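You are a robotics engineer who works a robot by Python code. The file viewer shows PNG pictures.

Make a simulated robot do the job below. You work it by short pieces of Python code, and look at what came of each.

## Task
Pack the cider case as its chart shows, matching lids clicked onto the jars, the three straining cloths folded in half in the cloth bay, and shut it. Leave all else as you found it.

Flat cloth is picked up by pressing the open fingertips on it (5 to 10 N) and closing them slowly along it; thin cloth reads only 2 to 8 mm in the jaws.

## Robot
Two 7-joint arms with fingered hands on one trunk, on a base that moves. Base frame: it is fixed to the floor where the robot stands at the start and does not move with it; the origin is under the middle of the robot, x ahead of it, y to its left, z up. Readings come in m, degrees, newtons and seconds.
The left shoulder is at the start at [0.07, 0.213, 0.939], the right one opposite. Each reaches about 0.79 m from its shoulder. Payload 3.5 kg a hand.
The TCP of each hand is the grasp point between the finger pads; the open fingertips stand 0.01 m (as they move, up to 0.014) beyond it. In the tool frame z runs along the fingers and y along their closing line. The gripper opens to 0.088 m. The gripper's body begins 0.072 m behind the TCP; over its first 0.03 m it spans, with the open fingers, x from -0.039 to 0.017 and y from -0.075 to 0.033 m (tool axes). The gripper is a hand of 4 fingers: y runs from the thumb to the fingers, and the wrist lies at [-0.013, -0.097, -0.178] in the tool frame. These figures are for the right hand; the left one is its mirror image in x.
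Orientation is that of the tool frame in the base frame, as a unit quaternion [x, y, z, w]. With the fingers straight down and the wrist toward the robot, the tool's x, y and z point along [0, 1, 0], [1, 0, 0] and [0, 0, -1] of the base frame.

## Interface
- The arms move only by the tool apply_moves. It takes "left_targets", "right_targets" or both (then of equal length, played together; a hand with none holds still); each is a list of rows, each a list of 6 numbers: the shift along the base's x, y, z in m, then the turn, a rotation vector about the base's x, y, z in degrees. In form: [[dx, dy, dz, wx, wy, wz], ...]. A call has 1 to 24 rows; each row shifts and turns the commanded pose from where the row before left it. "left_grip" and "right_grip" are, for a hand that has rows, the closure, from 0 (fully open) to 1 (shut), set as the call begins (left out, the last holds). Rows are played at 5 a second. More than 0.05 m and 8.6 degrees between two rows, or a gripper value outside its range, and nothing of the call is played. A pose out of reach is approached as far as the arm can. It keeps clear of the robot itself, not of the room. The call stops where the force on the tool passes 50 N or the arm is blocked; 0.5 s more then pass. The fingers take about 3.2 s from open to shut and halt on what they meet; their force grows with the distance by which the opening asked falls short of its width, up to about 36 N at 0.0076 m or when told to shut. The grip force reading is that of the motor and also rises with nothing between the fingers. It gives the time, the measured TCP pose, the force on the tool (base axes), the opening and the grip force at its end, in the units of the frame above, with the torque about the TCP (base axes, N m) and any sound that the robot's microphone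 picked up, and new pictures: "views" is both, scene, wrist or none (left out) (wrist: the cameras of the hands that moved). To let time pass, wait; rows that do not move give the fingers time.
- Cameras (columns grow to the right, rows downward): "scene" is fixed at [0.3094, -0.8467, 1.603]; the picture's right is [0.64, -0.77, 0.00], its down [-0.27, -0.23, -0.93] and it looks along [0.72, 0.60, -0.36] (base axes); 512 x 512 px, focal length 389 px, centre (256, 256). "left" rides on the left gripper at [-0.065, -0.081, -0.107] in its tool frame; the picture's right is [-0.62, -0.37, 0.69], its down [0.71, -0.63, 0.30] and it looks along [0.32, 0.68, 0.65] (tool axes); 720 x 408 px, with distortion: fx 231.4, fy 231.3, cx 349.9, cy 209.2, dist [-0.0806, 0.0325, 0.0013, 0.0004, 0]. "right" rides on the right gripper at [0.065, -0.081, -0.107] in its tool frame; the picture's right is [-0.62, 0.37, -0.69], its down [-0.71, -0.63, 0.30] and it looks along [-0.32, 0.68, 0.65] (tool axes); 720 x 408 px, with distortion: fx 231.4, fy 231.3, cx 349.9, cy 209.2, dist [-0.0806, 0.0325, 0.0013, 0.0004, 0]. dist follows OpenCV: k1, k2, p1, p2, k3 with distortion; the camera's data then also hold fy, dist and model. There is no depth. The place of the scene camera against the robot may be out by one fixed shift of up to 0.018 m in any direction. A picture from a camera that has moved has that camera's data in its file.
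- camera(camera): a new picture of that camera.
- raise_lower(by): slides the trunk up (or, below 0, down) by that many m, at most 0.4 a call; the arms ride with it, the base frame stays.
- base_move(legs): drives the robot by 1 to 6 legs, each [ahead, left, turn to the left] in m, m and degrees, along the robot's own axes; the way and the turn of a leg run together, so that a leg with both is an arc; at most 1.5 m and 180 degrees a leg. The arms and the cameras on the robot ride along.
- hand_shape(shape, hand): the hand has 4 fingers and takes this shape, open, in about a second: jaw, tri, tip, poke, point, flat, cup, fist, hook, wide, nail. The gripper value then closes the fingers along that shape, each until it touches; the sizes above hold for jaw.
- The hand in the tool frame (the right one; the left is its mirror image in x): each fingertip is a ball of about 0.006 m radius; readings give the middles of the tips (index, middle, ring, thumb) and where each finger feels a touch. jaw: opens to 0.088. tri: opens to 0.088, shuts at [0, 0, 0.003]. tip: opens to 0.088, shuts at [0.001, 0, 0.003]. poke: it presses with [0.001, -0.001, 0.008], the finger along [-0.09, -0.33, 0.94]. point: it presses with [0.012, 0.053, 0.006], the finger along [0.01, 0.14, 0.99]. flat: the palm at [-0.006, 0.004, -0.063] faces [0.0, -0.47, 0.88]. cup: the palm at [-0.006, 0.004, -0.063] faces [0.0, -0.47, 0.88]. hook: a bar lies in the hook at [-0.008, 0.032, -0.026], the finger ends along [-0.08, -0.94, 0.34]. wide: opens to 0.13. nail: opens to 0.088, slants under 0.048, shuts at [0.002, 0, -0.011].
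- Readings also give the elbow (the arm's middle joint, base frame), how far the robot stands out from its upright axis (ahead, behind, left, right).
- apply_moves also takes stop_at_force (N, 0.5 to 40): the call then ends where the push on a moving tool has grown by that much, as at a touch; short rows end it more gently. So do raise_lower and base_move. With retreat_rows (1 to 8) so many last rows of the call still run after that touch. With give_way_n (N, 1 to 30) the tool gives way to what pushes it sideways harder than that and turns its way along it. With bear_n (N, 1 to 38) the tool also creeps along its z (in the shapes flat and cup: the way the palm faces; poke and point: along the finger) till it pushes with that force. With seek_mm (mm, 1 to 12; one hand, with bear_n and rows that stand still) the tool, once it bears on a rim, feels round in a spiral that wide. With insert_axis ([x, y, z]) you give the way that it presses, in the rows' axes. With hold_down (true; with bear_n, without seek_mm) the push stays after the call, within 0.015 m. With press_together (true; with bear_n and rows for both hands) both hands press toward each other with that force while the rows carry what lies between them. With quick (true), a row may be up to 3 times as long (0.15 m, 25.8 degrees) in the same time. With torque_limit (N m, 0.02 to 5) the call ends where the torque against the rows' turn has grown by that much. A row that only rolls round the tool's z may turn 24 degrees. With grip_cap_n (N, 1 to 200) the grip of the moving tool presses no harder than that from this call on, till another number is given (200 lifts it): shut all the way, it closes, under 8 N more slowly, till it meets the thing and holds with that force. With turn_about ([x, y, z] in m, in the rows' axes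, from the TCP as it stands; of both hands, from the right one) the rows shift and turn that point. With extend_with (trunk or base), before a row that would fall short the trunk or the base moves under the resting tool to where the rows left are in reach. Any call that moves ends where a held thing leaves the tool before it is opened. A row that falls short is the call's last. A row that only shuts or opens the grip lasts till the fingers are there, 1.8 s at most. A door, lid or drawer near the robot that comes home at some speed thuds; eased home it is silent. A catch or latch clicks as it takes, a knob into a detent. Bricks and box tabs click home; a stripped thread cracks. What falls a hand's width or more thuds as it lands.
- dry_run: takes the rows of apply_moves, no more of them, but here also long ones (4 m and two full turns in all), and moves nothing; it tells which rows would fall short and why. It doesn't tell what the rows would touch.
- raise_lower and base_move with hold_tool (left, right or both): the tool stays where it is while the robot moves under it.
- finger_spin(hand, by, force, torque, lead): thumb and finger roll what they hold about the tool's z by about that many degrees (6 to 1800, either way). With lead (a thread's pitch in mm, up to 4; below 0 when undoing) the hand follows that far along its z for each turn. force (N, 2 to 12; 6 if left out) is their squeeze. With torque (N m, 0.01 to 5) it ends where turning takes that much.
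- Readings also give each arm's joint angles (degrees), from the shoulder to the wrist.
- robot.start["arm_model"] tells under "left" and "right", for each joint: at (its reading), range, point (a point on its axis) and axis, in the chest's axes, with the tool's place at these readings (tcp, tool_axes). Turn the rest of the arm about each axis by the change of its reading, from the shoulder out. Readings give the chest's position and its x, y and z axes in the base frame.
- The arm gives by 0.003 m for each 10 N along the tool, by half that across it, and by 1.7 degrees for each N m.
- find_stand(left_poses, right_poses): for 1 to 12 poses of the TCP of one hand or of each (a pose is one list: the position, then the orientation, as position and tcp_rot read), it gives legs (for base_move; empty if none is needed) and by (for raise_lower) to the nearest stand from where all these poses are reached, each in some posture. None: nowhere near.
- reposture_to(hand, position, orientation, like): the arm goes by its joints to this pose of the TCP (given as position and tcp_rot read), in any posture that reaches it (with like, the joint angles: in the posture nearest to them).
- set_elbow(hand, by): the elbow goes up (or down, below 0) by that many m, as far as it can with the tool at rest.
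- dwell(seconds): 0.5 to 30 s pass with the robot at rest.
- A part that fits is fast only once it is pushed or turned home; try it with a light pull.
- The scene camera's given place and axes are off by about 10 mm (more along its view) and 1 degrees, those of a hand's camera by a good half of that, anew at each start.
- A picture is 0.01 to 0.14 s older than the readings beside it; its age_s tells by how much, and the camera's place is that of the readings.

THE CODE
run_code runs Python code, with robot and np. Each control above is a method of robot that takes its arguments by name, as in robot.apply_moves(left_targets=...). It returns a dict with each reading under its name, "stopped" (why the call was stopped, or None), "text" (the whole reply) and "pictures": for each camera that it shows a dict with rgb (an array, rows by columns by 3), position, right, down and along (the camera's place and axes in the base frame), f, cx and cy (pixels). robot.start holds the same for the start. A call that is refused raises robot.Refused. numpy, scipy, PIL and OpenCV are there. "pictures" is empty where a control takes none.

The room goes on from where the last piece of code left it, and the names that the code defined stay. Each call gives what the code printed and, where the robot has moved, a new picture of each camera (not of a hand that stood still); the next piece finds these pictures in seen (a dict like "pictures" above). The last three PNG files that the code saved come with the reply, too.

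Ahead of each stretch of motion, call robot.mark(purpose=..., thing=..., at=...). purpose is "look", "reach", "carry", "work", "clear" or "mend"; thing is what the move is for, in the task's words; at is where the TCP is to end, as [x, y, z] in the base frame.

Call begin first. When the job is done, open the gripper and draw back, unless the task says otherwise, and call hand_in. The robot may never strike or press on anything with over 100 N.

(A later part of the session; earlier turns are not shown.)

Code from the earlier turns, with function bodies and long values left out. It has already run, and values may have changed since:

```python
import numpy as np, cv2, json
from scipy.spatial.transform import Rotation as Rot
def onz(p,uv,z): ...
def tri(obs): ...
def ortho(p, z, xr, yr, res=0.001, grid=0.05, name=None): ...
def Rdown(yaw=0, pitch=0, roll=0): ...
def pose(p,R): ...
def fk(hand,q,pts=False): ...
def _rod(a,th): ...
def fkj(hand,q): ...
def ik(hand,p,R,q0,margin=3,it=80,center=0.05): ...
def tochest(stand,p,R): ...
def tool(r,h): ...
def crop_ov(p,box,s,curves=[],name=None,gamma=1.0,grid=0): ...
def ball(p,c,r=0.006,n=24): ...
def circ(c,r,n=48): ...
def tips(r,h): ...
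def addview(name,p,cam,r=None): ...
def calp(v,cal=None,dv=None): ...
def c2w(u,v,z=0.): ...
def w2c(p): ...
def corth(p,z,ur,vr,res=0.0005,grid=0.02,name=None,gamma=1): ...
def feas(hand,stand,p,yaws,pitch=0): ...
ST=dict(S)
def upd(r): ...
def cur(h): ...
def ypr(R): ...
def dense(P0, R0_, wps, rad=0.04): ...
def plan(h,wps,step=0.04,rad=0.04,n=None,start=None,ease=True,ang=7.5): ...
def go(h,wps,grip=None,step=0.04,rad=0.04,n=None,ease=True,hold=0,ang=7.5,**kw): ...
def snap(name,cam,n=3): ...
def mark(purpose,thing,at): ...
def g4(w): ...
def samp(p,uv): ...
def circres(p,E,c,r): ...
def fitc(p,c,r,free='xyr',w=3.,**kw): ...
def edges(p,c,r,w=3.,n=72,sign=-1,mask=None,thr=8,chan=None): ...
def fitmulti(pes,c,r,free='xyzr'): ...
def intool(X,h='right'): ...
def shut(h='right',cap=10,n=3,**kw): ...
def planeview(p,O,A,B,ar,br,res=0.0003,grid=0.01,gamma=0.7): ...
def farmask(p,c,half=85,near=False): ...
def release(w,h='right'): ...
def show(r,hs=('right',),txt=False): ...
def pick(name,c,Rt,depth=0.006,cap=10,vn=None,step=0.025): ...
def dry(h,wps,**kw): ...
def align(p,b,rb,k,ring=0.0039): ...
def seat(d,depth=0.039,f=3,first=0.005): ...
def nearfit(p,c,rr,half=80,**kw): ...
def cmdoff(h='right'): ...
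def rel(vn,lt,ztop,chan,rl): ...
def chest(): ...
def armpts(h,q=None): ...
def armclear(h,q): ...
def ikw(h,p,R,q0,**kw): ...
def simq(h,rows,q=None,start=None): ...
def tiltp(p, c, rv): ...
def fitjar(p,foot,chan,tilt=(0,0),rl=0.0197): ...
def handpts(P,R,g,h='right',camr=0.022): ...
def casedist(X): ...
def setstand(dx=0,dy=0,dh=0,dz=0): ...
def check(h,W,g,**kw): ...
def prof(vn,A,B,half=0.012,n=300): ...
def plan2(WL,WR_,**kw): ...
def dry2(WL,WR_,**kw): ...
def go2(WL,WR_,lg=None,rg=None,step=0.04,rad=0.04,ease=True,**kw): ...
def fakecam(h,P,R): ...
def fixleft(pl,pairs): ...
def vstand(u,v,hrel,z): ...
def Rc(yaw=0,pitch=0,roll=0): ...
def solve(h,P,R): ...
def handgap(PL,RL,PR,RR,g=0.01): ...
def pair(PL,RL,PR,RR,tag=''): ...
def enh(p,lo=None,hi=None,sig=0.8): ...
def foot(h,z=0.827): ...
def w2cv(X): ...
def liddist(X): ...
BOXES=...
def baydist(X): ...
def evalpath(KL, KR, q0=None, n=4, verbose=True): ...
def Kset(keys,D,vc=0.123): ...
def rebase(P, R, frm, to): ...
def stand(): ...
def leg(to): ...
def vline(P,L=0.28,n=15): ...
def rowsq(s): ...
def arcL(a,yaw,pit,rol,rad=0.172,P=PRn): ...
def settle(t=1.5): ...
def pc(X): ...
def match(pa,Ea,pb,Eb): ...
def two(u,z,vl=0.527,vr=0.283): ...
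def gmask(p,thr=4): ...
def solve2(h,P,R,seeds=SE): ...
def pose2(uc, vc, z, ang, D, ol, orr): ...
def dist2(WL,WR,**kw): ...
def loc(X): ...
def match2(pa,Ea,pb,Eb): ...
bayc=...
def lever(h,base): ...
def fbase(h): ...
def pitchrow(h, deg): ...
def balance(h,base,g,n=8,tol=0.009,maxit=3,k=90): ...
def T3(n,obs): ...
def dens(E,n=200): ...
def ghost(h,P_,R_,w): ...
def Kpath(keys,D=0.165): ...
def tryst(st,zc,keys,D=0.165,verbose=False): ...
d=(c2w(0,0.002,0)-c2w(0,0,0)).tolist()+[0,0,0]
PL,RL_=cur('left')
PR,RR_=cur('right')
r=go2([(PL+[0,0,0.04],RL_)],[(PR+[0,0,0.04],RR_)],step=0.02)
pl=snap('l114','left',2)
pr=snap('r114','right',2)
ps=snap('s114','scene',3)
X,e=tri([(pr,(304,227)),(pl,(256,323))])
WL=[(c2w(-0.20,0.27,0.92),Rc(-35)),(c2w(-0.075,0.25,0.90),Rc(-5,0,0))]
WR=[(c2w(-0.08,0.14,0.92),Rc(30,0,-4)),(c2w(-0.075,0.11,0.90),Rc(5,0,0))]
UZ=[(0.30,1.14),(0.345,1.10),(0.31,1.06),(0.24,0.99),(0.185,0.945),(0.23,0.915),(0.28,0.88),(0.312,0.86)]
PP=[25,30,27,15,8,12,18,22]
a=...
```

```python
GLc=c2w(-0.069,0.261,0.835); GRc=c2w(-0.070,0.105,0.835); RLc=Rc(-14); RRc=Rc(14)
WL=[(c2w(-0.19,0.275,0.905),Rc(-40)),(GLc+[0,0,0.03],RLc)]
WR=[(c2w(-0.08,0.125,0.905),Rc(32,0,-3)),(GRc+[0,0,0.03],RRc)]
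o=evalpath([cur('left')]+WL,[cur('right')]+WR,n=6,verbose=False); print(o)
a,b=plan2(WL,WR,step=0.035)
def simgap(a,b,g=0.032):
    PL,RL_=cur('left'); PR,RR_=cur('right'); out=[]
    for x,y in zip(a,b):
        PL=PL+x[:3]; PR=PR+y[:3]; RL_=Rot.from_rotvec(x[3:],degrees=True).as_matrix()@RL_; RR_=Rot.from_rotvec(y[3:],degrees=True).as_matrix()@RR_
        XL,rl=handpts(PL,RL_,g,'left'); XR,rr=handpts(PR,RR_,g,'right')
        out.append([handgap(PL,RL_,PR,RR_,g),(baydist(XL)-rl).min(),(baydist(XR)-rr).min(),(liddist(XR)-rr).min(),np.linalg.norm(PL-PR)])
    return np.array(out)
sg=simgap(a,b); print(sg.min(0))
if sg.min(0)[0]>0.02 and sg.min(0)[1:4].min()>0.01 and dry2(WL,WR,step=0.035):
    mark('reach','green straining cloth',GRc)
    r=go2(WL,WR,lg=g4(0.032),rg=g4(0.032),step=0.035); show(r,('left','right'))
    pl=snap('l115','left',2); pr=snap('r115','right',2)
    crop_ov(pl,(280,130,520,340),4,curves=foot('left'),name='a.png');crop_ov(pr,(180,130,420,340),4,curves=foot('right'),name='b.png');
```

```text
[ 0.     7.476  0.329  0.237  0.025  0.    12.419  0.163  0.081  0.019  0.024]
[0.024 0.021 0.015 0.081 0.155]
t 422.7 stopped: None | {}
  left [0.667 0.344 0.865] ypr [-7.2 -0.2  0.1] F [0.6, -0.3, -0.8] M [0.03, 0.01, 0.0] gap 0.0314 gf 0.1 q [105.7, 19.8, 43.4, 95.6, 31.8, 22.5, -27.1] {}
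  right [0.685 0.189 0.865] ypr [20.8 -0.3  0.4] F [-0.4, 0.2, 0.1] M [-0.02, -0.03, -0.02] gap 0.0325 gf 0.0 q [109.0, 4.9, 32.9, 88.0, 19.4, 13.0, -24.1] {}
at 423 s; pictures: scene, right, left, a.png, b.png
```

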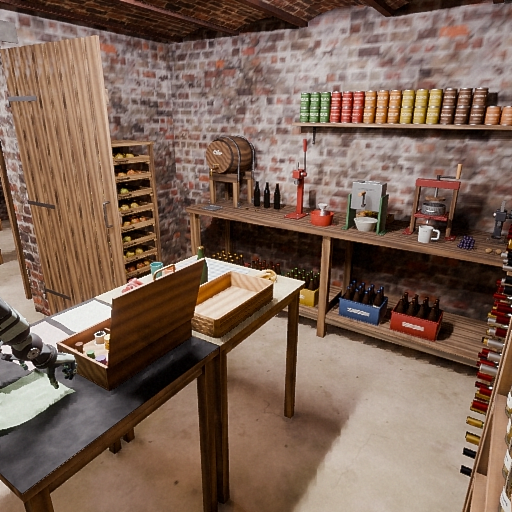

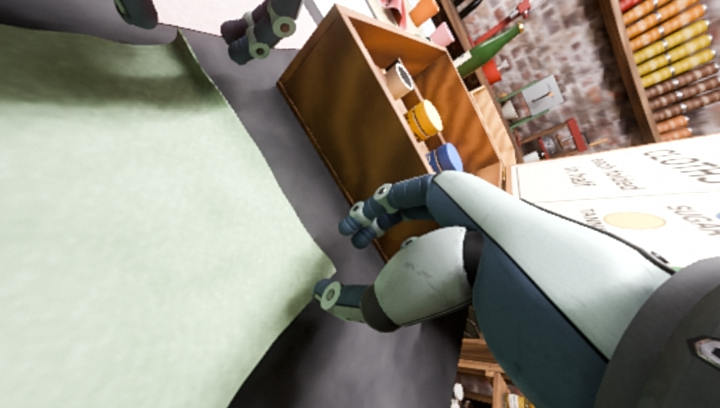

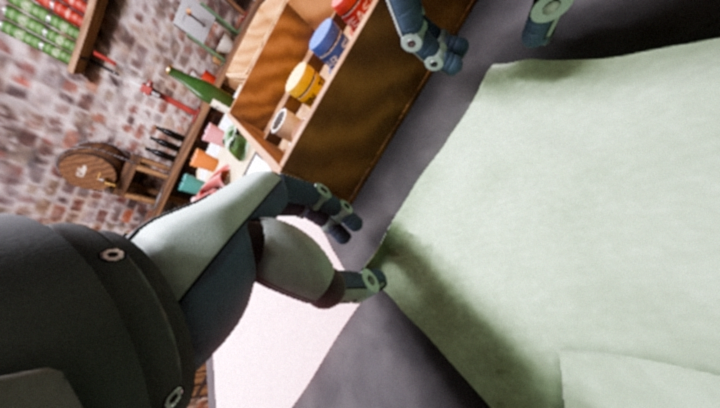

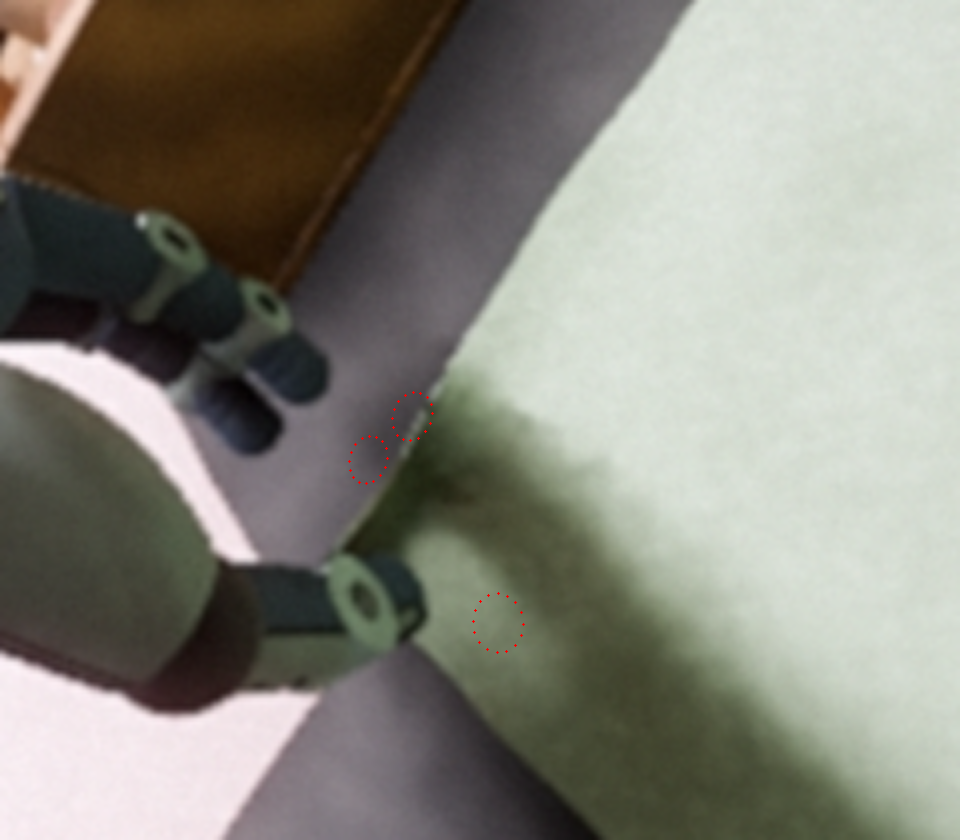

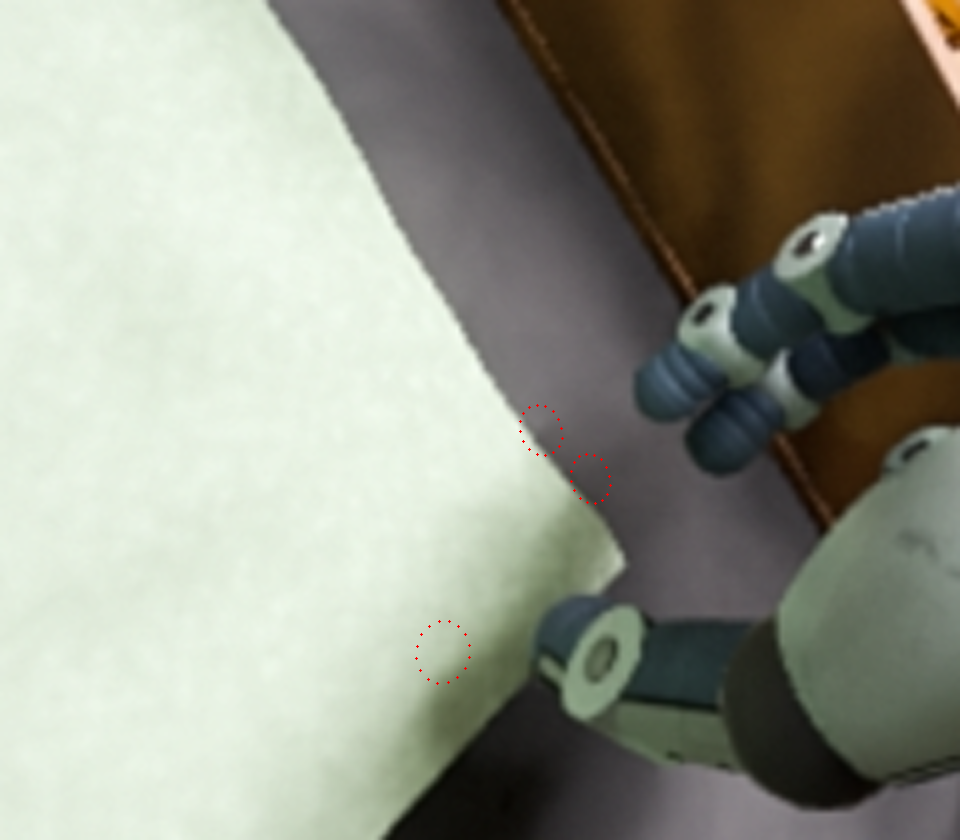

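```python
GLc=c2w(-0.066,0.262,0.838); GRc=c2w(-0.067,0.104,0.838); RLc=Rc(-14,-1.0); RRc=Rc(14,-1.0)
r=go2([(GLc,RLc)],[(GRc,RRc)],step=0.012,ease=False)
bL=fbase('left'); bR=fbase('right')
mark('work','green straining cloth',GRc-[0,0,0.005])
Z=[[0.]*6]
r=upd(robot.apply_moves(left_targets=Z*5,right_targets=Z*5,bear_n=8)); show(r,('left','right'))
print(lever('left',bL),lever('right',bR)); print(r.get('left_touch'),r.get('right_touch'))
pl=snap('l116','left',2); pr=snap('r116','right',2)
crop_ov(pl,(280,170,460,330),5,name='a.png');crop_ov(pr,(250,170,430,330),5,name='b.png');
```

```text
t 425.4 stopped: None | {}
  left [0.671 0.344 0.833] ypr [-6.8 -0.6 -0.3] F [0.7, -0.5, 8.1] M [0.12, 0.24, 0.02] gap 0.0333 gf 0.1 q [100.5, 18.2, 41.9, 90.1, 27.9, 22.5, -28.9] {'left_mean force': [0.82, -0.54, 5.4], 'left_touch': [[-0.0098, 0.0228, 0.0105], None, None, None]}
  right [0.689 0.189 0.833] ypr [20.8 -0.6 -0.1] F [-1.6, -1.0, 10.2] M [0.03, 0.04, 0.0] gap 0.0323 gf 0.1 q [102.7, 3.7, 32.6, 81.8, 18.5, 13.2, -26.6] {'right_mean force': [-0.73, -0.47, 5.9], 'right_touch': [[0.01, 0.0216, 0.01], None, None, None]}
(np.float64(8.699495616380574), np.float64(-0.02469419872813393)) (np.float64(9.982695288515194), np.float64(-0.002190958519513859))
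[[-0.0098, 0.0228, 0.0105], None, None, None] [[0.01, 0.0216, 0.01], None, None, None]
at 425 s; pictures: scene, right, left, a.png, b.png
```

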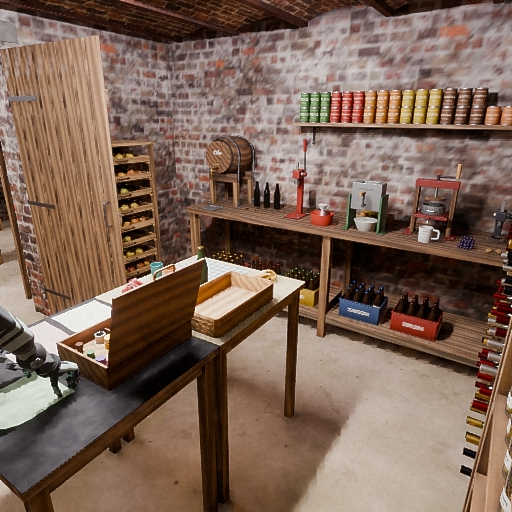

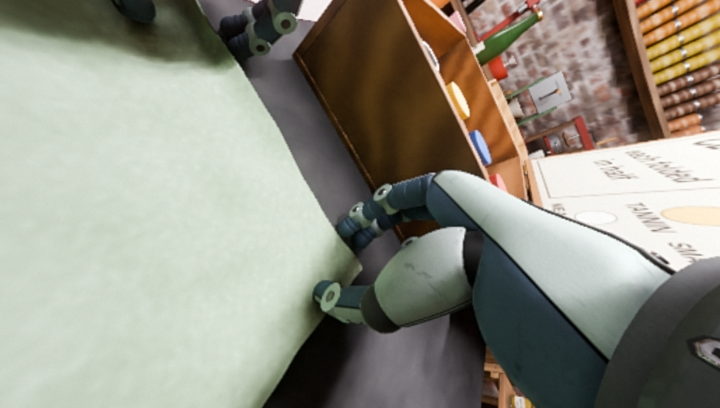

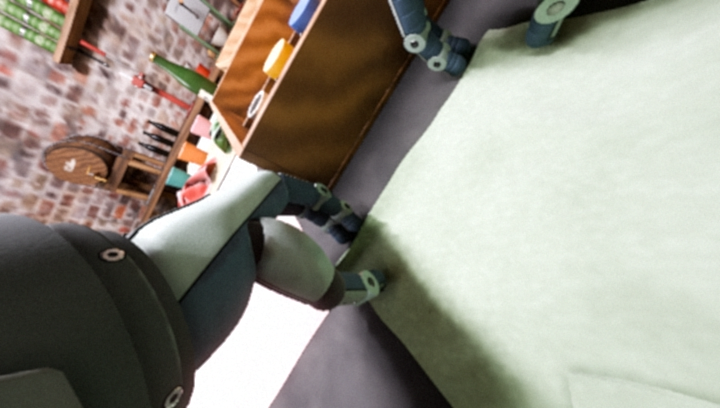

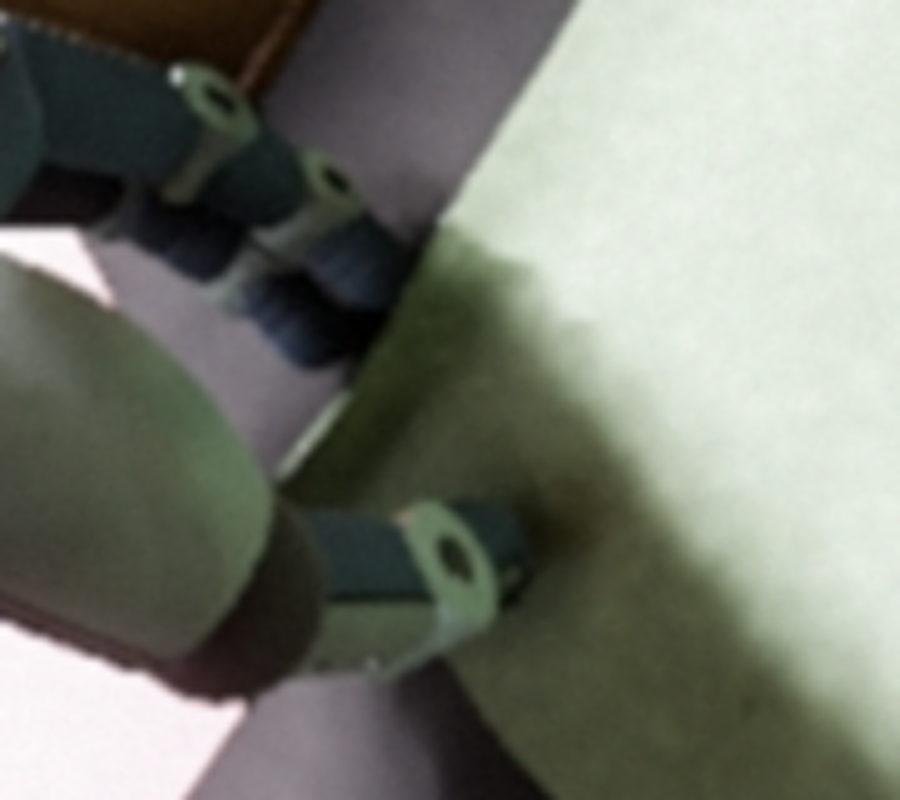

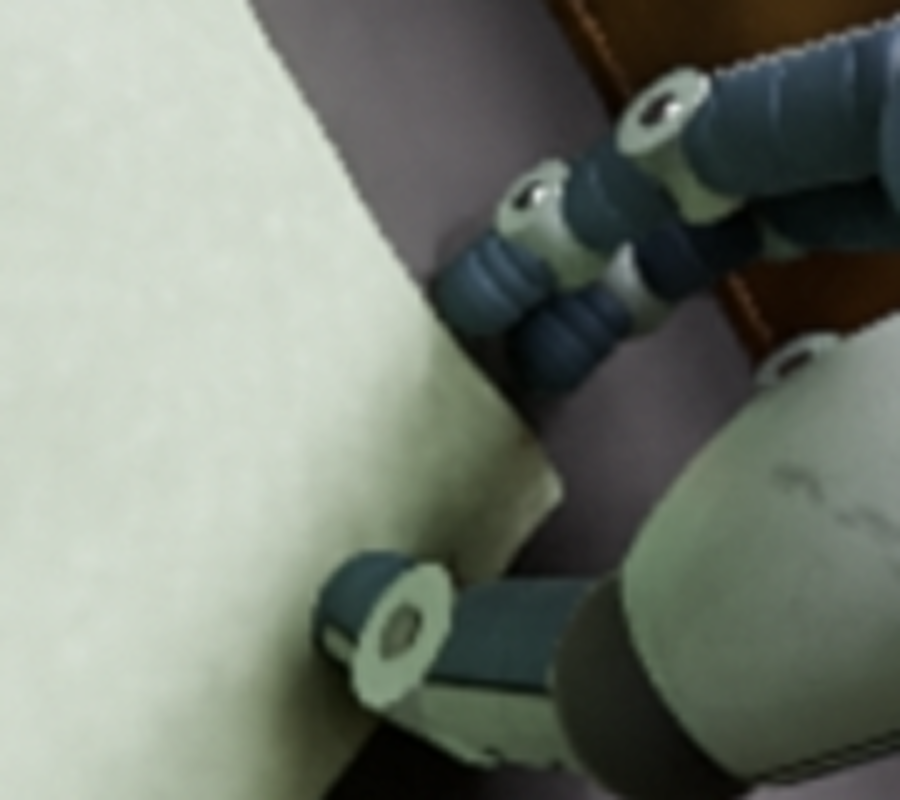

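```python
r=upd(robot.apply_moves(left_targets=[pitchrow('left',-0.7)]+Z*8,right_targets=Z*9,left_grip=1.0,right_grip=1.0,grip_cap_n=15,bear_n=8)); show(r,('left','right'))
print(np.round(ST['left_fingertips'],4),np.round(ST['right_fingertips'],4))
pl=snap('l117','left',2); pr=snap('r117','right',2)
crop_ov(pl,(280,170,460,330),5,name='a.png');crop_ov(pr,(250,170,430,330),5,name='b.png');
```

```text
t 427.7 stopped: None | {}
  left [0.67  0.344 0.833] ypr [-7.  -1.2 -0.3] F [0.7, -1.2, 4.9] M [0.03, 0.11, 0.0] gap 0.0003 gf 15.3 q [100.5, 17.9, 41.9, 89.6, 28.2, 21.5, -29.0] {'left_mean force': [3.13, -0.24, 7.31]}
  right [0.687 0.188 0.832] ypr [20.9 -1.  -0.1] F [-4.4, -1.0, 8.1] M [-0.05, 0.1, -0.02] gap 0.0 gf 15.1 q [102.9, 3.7, 32.5, 82.1, 18.6, 13.1, -26.5] {'right_mean force': [-2.02, -0.5, 7.85]}
[[-0.006 -0.001  0.002]
 [ 0.007 -0.004  0.003]
 [ 0.021 -0.006 -0.049]
 [ 0.    -0.011  0.002]] [[ 0.008 -0.003  0.002]
 [-0.008 -0.003  0.001]
 [-0.021 -0.006 -0.052]
 [-0.    -0.014  0.002]]
at 428 s; pictures: scene, right, left, a.png, b.png
```

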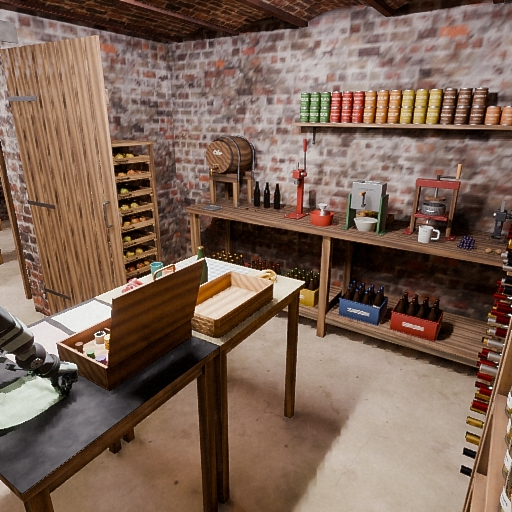

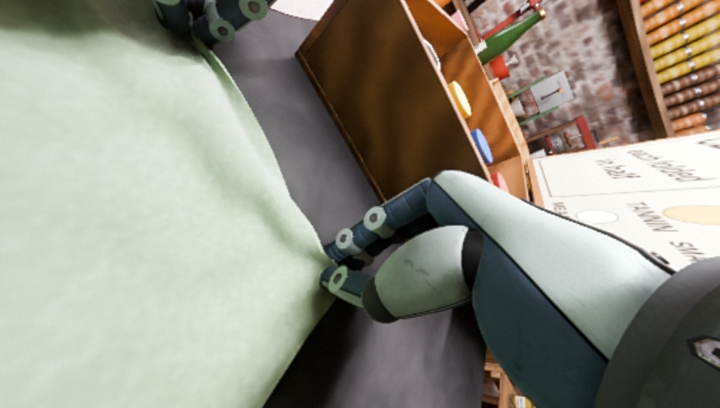

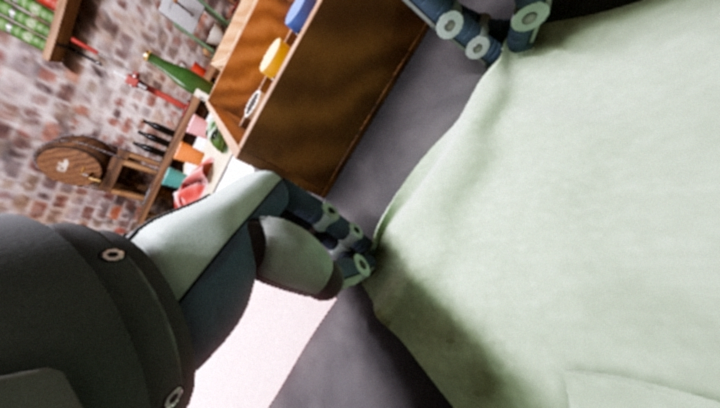

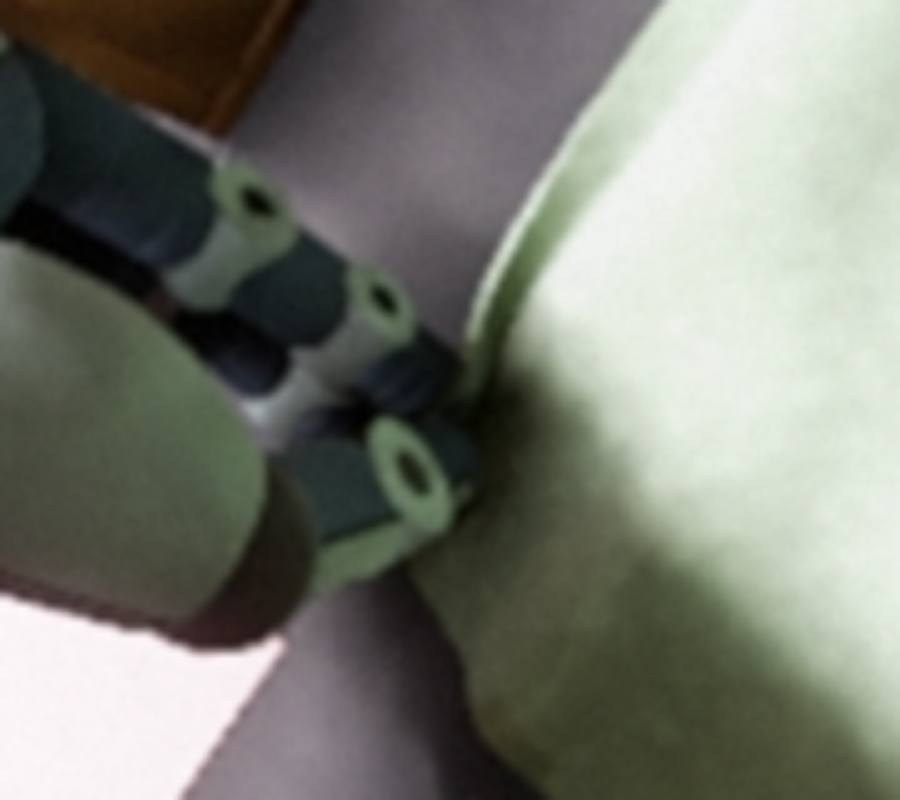

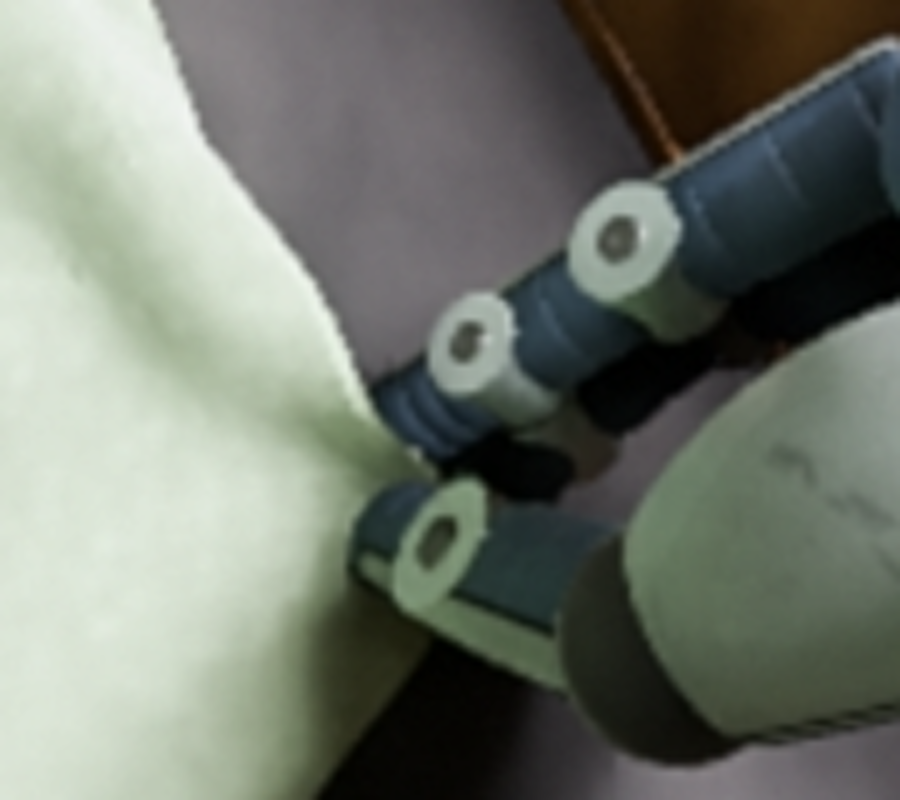

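```python
PL,RL_=cur('left'); PR,RR_=cur('right')
du=c2w(1,0,0)-c2w(0,0,0); dv=c2w(0,1,0)-c2w(0,0,0); dz=np.array([0,0,1.])
mark('carry','green straining cloth',c2w(-0.17,0.105,1.13))
r=go2([(PL+0.02*dz,RL_),(PL+0.07*dz-0.012*du-0.001*dv,RL_)],[(PR+0.02*dz,RR_),(PR+0.07*dz-0.012*du+0.001*dv,RR_)],step=0.014); show(r,('left','right'))
print(np.round(ST['left_fingertips'],4),np.round(ST['right_fingertips'],4))
```

```text
t 429.8 stopped: None | {}
  left [0.658 0.342 0.899] ypr [-7.1 -1.5 -0.2] F [1.1, -0.9, -0.9] M [0.04, 0.06, 0.0] gap 0.0 gf 15.5 q [111.3, 20.5, 44.1, 99.6, 35.5, 19.2, -23.6] {}
  right [0.677 0.187 0.899] ypr [20.9 -0.9 -0.1] F [-0.6, 0.5, -0.1] M [0.0, -0.04, -0.03] gap 0.0 gf 14.6 q [114.3, 6.3, 34.9, 92.8, 22.9, 11.7, -22.8] {}
[[-0.007 -0.003  0.003]
 [ 0.007 -0.005  0.002]
 [ 0.021 -0.004 -0.055]
 [-0.001 -0.009  0.001]] [[ 0.008 -0.003  0.002]
 [-0.007 -0.005  0.001]
 [-0.022 -0.004 -0.056]
 [-0.    -0.013  0.004]]
at 430 s; pictures: scene, right, left
```

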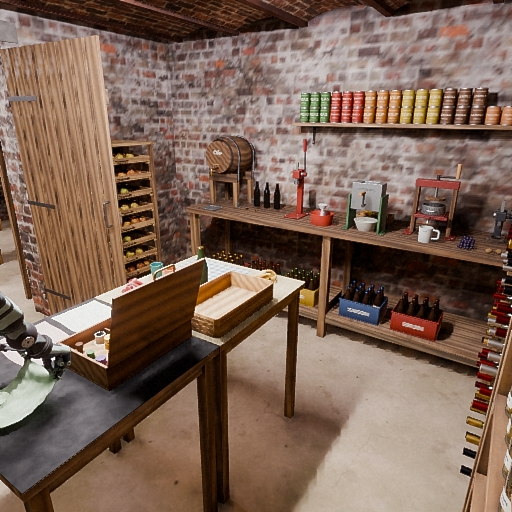

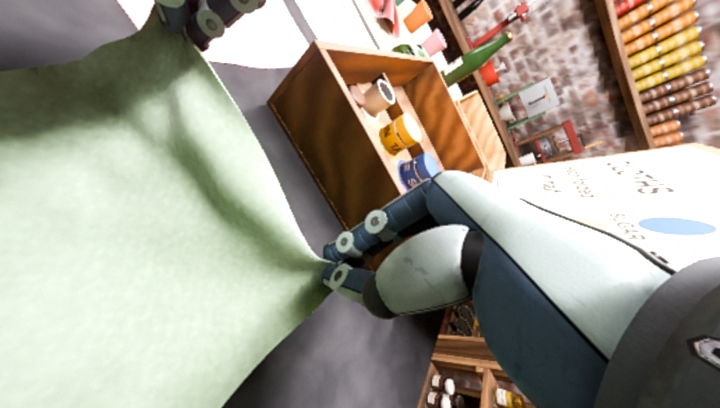

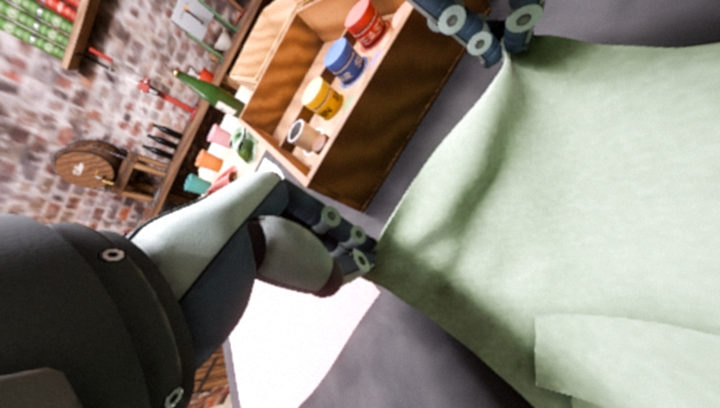

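```python
SB=(-0.395,0.238,-12); s0=stand()
a,b=pose2(0.11,0.123,1.195,-90,0.157,(-28,15,-4),(-3,15,-4))
a0=rebase(*a,SB,s0); b0=rebase(*b,SB,s0); print(pc(a0[0]),pc(b0[0]))
PL,RL_=cur('left'); PR,RR_=cur('right')
mid=lambda p,q,t:(p[0]+(q[0]-p[0])*t,Rot.from_rotvec(Rot.from_matrix(q[1]@p[1].T).as_rotvec()*t).as_matrix()@p[1])
mL=mid((PL,RL_),a0,0.5); mR=mid((PR,RR_),b0,0.5)
WL=[(mL[0]-0.04*du,mL[1]),a0]; WR=[(mR[0]-0.04*du,mR[1]),b0]
print(np.round(dist2(WL,WR,step=0.028),3)); print(evalpath([cur('left')]+WL,[cur('right')]+WR,n=4))
if dry2(WL,WR,step=0.028):
    r=go2(WL,WR,step=0.028); show(r,('left','right'))
    settle(1.5)
    pl=snap('l118','left',1); pr=snap('r118','right',1); ps=snap('s118','scene',1)
    crop_ov(ps,(0,220,140,420),5,name='c.png',grid=20,gamma=0.8);
```

```text
[-0.137  0.231  1.195] [-0.118  0.075  1.195]
[0.156 0.156 0.156 0.156 0.156 0.156 0.157 0.157 0.157 0.157 0.157 0.157 0.157]
0 [111, 20, 44, 99, 35, 19, -24] [114, 6, 35, 92, 23, 11, -23] [0.0, 43.43, 0.34, 0.239, 0.038, 0.0, 29.171, 0.174, 0.091, 0.031, 0.023]
1 [135, 29, 52, 125, 47, 19, -11] [141, 13, 42, 119, 37, 15, -7] [0.0, 18.867, 0.412, 0.282, 0.188, 0.0, 25.434, 0.258, 0.148, 0.183, 0.029]
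2 [149, 33, 60, 119, 49, 3, -16] [157, 15, 46, 112, 44, 0, -7] [0.0, 20.615, 0.447, 0.307, 0.309, 0.0, 13.132, 0.298, 0.165, 0.302, 0.037]
[ 0.    18.867  0.34   0.239  0.038  0.    13.132  0.174  0.091  0.031  0.023]
t 433.4 stopped: None | {}
  left [0.604 0.306 1.195] ypr [-13.9  14.9  -3.8] F [0.2, -0.6, -0.4] M [-0.01, -0.04, 0.01] gap 0.0 gf 14.9 q [149.4, 32.6, 60.4, 118.7, 49.4, 2.8, -15.8] {}
  right [0.641 0.155 1.195] ypr [11.  14.6 -4. ] F [-0.7, 0.9, 0.0] M [-0.01, -0.02, -0.03] gap 0.0 gf 14.9 q [157.4, 15.0, 45.7, 111.6, 43.6, -0.6, -7.2] {}
at 435 s; pictures: scene, right, left, c.png
```

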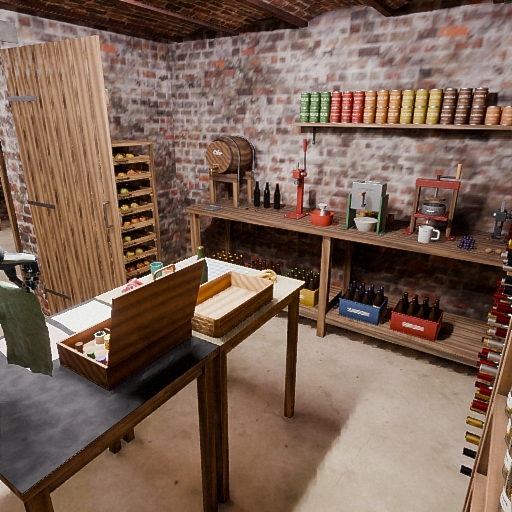

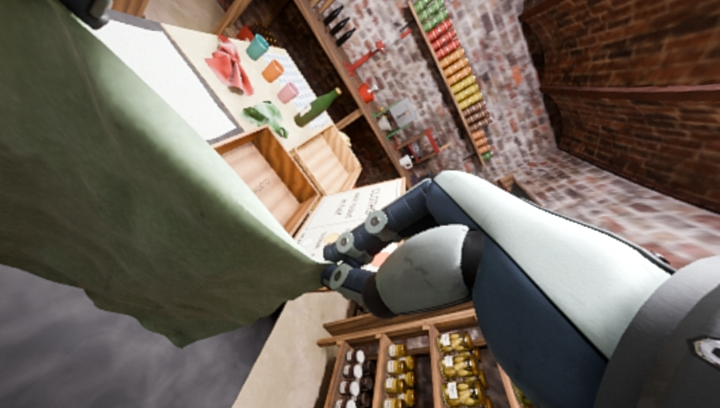

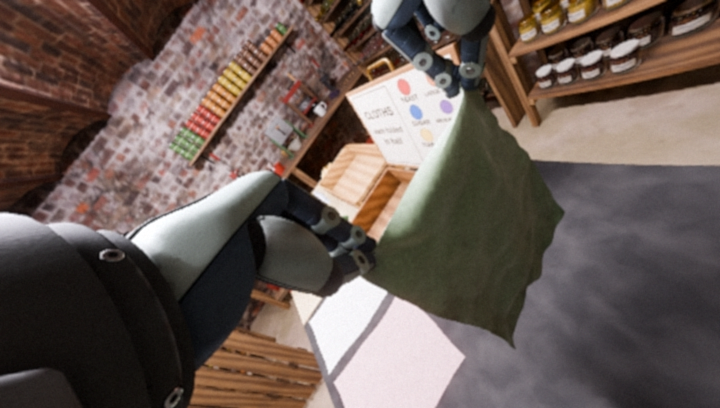

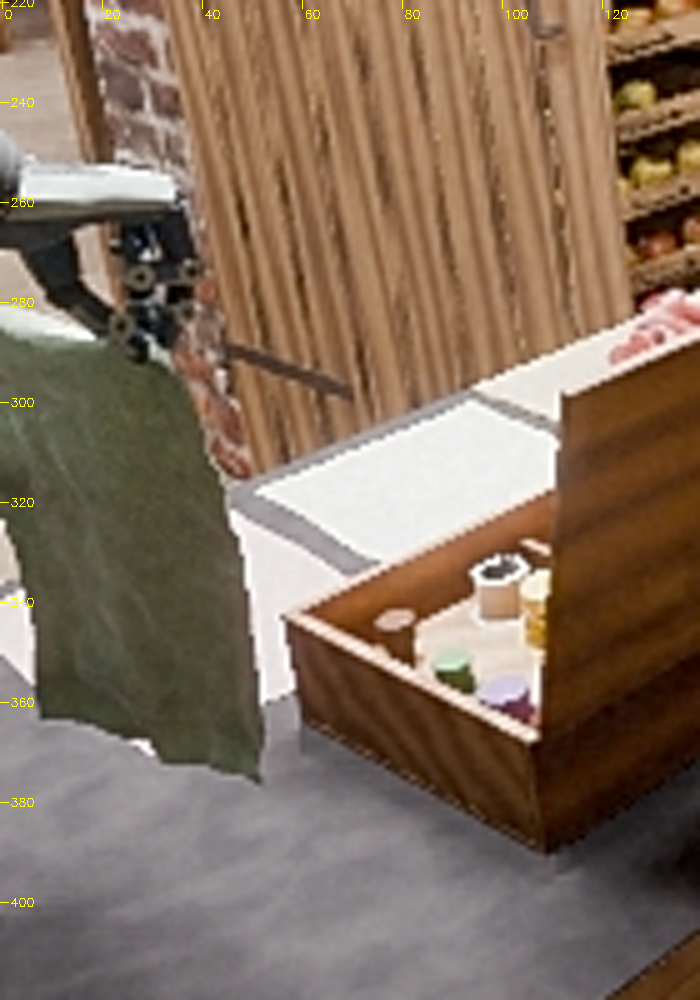

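```python
X,e=tri([(pl,(514,348)),(ps,(8,363))]); print(pc(X),e)
X,e=tri([(pl,(564,213)),(ps,(52,376)),(pr,(182,347))]); print(pc(X),e)
print(ST['chest position'],ST['trunk travel left (down, up)'],pc(ST['right_elbow']),leg(SB))
sv=(ST['chest position'],ST['chest axes'])
UZ=[(0.11,1.195),(0.26,1.19),(0.335,1.13),(0.34,1.10),(0.305,1.065),(0.24,1.0),(0.185,0.955),(0.23,0.92),(0.28,0.89),(0.32,0.868)]
PP=[15,22,30,30,27,15,8,12,16,18]
for yl,yr,rl,rr in [(-28,-3,-4,-4),(-25,0,0,-4),(-22,0,0,-2),(-30,-5,2,-5)]:
    keys=[(u,0.123,z,(yl,p,rl),(yr,p,rr)) for (u,z),p in zip(UZ,PP)]
    print((yl,yr,rl,rr),tryst(SB,1.2,keys,D=0.157,verbose=(yl==-25)))
print(BOXES)
```

```text
[-0.15   0.235  0.925] [[2.0, 1.9], [0.9, -0.6]]
[-0.127  0.05   0.941] [[4.5, -1.4], [0.6, -0.3], [-1.3, -3.5]]
[0.1087, 0.2156, 1.1977] [-0.761, 0.079] [-0.467 -0.086  1.458] [0.24023957746630895, 0.06918590954426423, -7.1]
(-28, -3, -4, -4) [ 0.    26.924  0.278  0.174 -0.005  0.    15.752  0.065  0.015  0.004  0.032]
0 [145, 29, 66, 117, 58, 6, -13] [145, 25, 62, 110, 57, 5, -18] [0.0, 24.505, 0.361, 0.255, 0.279, 0.0, 25.327, 0.193, 0.112, 0.279, 0.028]
1 [131, 27, 59, 89, 41, 9, -37] [129, 12, 57, 74, 43, 6, -35] [0.0, 38.833, 0.359, 0.255, 0.273, 0.0, 34.55, 0.179, 0.111, 0.273, 0.032]
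2 [118, 25, 55, 78, 22, 16, -48] [114, 5, 52, 58, 28, 13, -40] [0.0, 48.388, 0.341, 0.24, 0.212, 0.0, 27.809, 0.13, 0.086, 0.213, 0.035]
3 [114, 25, 54, 77, 19, 18, -49] [111, 4, 51, 56, 26, 15, -40] [0.0, 48.054, 0.332, 0.232, 0.182, 0.0, 27.114, 0.118, 0.075, 0.182, 0.035]
4 [114, 27, 53, 86, 21, 23, -47] [112, 9, 51, 69, 27, 21, -38] [0.0, 50.113, 0.322, 0.221, 0.149, 0.0, 31.569, 0.11, 0.067, 0.149, 0.034]
5 [113, 26, 53, 94, 32, 24, -39] [112, 12, 51, 81, 35, 20, -33] [0.0, 49.183, 0.302, 0.201, 0.088, 0.0, 35.145, 0.098, 0.051, 0.089, 0.028]
6 [111, 25, 53, 101, 37, 26, -32] [111, 15, 51, 91, 39, 22, -29] [0.0, 42.577, 0.286, 0.185, 0.048, 0.0, 37.884, 0.089, 0.037, 0.051, 0.023]
7 [104, 24, 50, 91, 26, 27, -41] [103, 10, 48, 78, 30, 23, -34] [0.0, 46.677, 0.278, 0.177, 0.026, 0.0, 33.383, 0.068, 0.028, 0.026, 0.026]
8 [96, 20, 48, 76, 15, 23, -48] [94, 4, 46, 59, 22, 19, -40] [0.0, 43.463, 0.271, 0.174, 0.016, 0.0, 26.914, 0.059, 0.02, 0.017, 0.028]
9 [90, 16, 47, 60, 9, 17, -50] [83, -5, 44, 31, 18, 9, -44] [0.0, 38.915, 0.266, 0.173, -0.002, 0.0, 17.822, 0.06, 0.015, 0.004, 0.029]
(-25, 0, 0, -4) [ 0.    24.505  0.266  0.173 -0.002  0.    17.822  0.059  0.015  0.004  0.023]
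(-22, 0, 0, -2) [ 0.    23.346  0.261  0.166 -0.002  0.    19.172  0.052  0.012  0.004  0.02 ]
(-30, -5, 2, -5) [ 0.    25.584  0.269  0.17  -0.002  0.    13.243  0.071  0.015  0.003  0.024]
[((0, 0.37), (0, 0.009), 0.905), ((0, 0.37), (0.237, 0.246), 0.905), ((0.362, 0.37), (0, 0.246), 0.905), ((0.171, 0.177), (0, 0.246), 0.881), ((0.11, 0.152), (0.02, 0.226), 0.896), ((0, 0.009), (0, 0.246), 0.905)]
at 435 s; pictures: none, as the robot has not moved
```

```python
def handpts(P,R,g,h='right',camr=0.022):
    L=[((0.007,g/2+0.006,0.003),.006),((-0.007,g/2+0.006,0.003),.006),((0,-g/2-0.006,0.003),.007),((0.008,g/2+0.016,-0.006),.008),((-0.008,g/2+0.016,-0.006),.008),((0.009,0.036+g*0.2,-0.025),.009),((-0.008,0.036+g*0.2,-0.025),.009),((-0.022,0.018,-0.03),.009),((-0.022,-0.004,-0.055),.007),
       ((0.009,0.036,-0.056),.011),((-0.029,0.036,-0.056),.011),((0,-0.028-g*0.12,-0.055),.018),((0.0,0,-0.08),.018),((-0.022,0,-0.08),.018),((-0.013,-0.04,-0.11),.038),((-0.013,-0.07,-0.145),.045),((-0.013,-0.097,-0.178),.048),((0.067,-0.086,-0.112),camr)]
    A=np.array([l[0] for l in L])
    if h=='left': A=A*[-1,1,1]
    return P+A@R.T,np.array([l[1] for l in L])
SB=(-0.402,0.238,-12)
mark('carry','green straining cloth',c2w(0.105,0.045,1.195))
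r=upd(robot.base_move(legs=[leg(SB)])); show(r,('left','right')); print(stand(),pc(cur('left')[0]),pc(cur('right')[0]))
pl=snap('l119','left',1); pr=snap('r119','right',1)
a=crop_ov(pl,(0,0,720,408),1.6,curves=bayc(),name='a.png'); b=crop_ov(pr,(0,0,720,408),1.6,curves=bayc(),name='b.png');
```

```text
t 437.2 stopped: None | {}
  left [0.845 0.304 1.195] ypr [-21.1  14.8  -3.8] F [0.5, -0.5, -0.7] M [-0.05, -0.01, -0.02] gap 0.0 gf 15.2 q [149.5, 32.7, 60.4, 118.8, 49.4, 2.8, -15.7] {}
  right [0.863 0.149 1.194] ypr [ 3.9 14.8 -4.1] F [-0.2, 1.2, 0.3] M [-0.01, 0.04, -0.03] gap 0.0 gf 14.9 q [157.4, 15.1, 45.7, 111.9, 43.6, -0.2, -7.1] {}
(np.float64(-0.40138675751139247), np.float64(0.23240456298121734), -12.100000000000001) [0.103 0.2   1.195] [0.102 0.044 1.194]
at 438 s; pictures: scene, right, left, a.png, b.png
```

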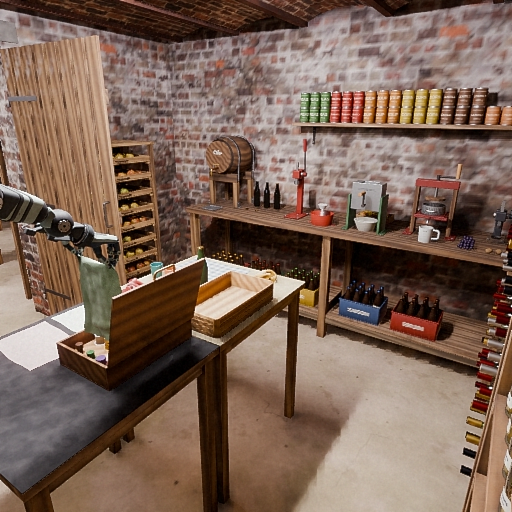

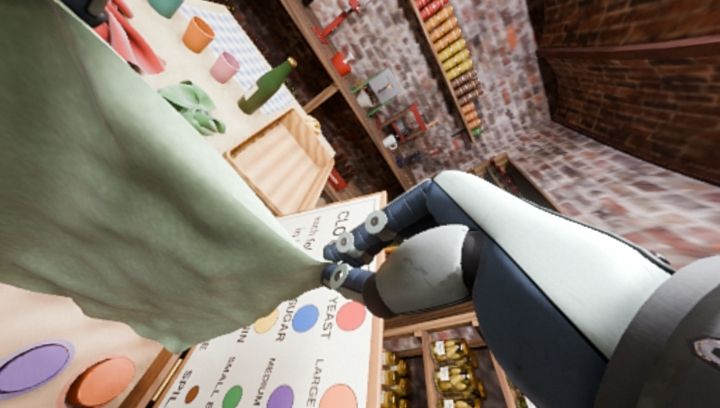

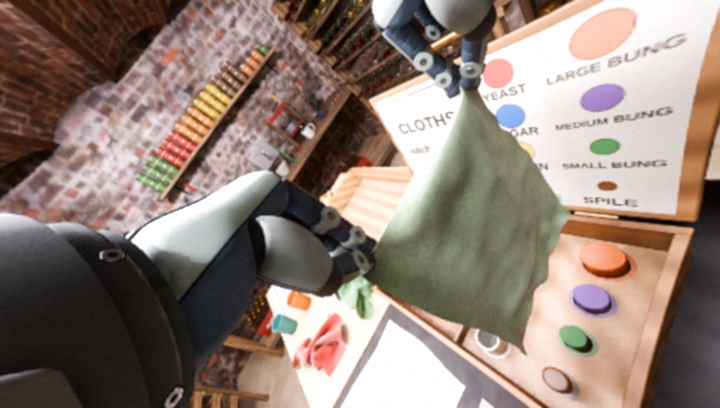

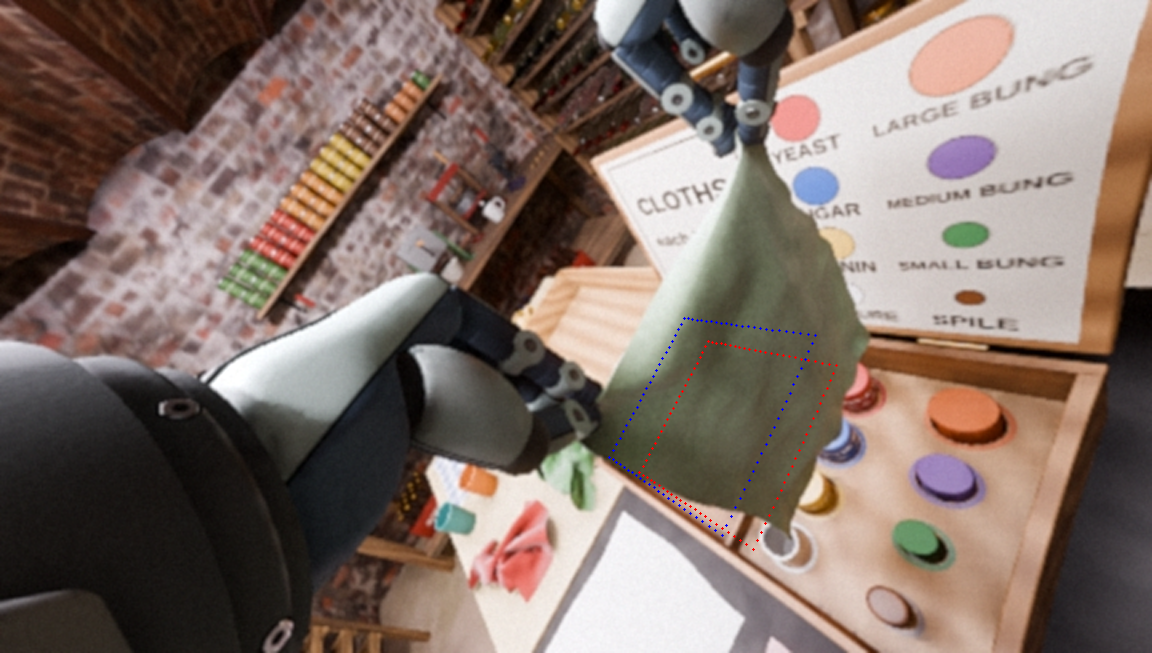

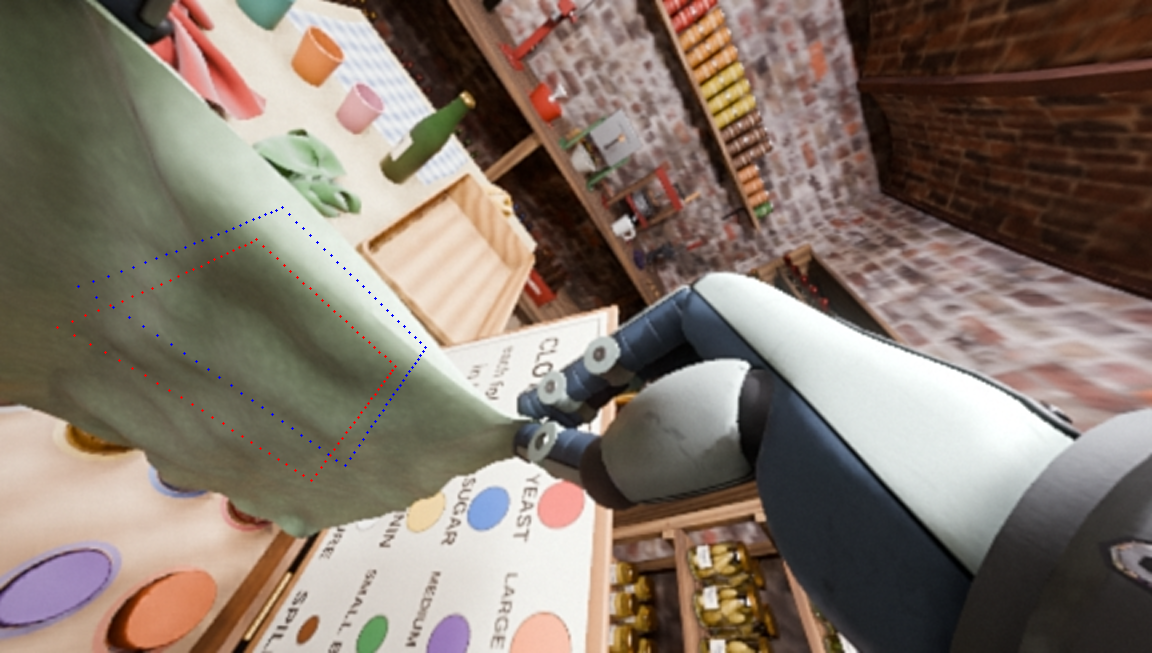

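```python
print(pc(onz(pl,(524,352),0.925)),pc(onz(pl,(570,214),0.94)),pc(onz(pr,(183,353-18),0.94)))
def keys2(keys,D=0.157,vc=0.123):
    KL=[];KR=[]
    for (u,z,p) in keys:
        a,b=pose2(u,vc,z,-90,D,(-27,p,-2),(-2,p,-4)); KL.append(a);KR.append(b)
    return KL,KR
KL,KR=keys2([(0.25,1.19,22),(0.325,1.165,27),(0.34,1.125,28)])
print(evalpath([cur('left')]+KL,[cur('right')]+KR,n=3))
mark('carry','green straining cloth',KR[-1][0])
if dry2(KL,KR,step=0.022):
    r=go2(KL,KR,step=0.022); show(r,('left','right'))
    settle(1.0)
    pl=snap('l120','left',1); pr=snap('r120','right',1)
    crop_ov(pl,(400,120,720,408),3,curves=bayc(),name='a.png',grid=20); crop_ov(pr,(0,150,330,408),3,curves=bayc(),name='b.png',grid=20);
```

```text
[0.081 0.203 0.925] [0.086 0.022 0.94 ] [0.098 0.022 0.94 ]
0 [149, 33, 60, 118, 49, 3, -16] [157, 15, 46, 111, 43, 0, -7] [0.0, 20.962, 0.37, 0.254, 0.279, 0.0, 13.086, 0.195, 0.111, 0.279, 0.035]
1 [135, 28, 54, 91, 35, 5, -37] [138, 4, 41, 77, 33, 0, -20] [0.0, 35.226, 0.366, 0.255, 0.273, 0.0, 26.574, 0.181, 0.11, 0.273, 0.037]
2 [124, 25, 52, 75, 24, 5, -45] [123, -4, 37, 55, 27, 0, -24] [0.0, 45.835, 0.358, 0.249, 0.247, 0.0, 19.141, 0.157, 0.1, 0.248, 0.039]
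3 [119, 25, 51, 73, 18, 8, -47] [117, -5, 35, 51, 25, 3, -24] [0.0, 47.793, 0.346, 0.238, 0.207, 0.0, 17.719, 0.133, 0.087, 0.207, 0.039]
[ 0.    20.962  0.346  0.238  0.207  0.    13.086  0.133  0.087  0.207  0.035]
t 441.6 stopped: None | {}
  left [1.08  0.334 1.125] ypr [-20.1  28.   -2.1] F [-0.3, 0.6, 0.3] M [-0.02, 0.03, -0.05] gap 0.0 gf 14.8 q [119.9, 24.9, 49.2, 74.7, 17.7, 8.2, -46.0] {}
  right [1.1   0.178 1.125] ypr [ 4.9 27.9 -3.9] F [-0.5, 0.6, 0.1] M [-0.03, 0.0, -0.06] gap 0.0 gf 14.9 q [118.7, -5.2, 34.0, 52.8, 23.8, 3.2, -22.4] {}
at 443 s; pictures: scene, right, left, a.png, b.png
```

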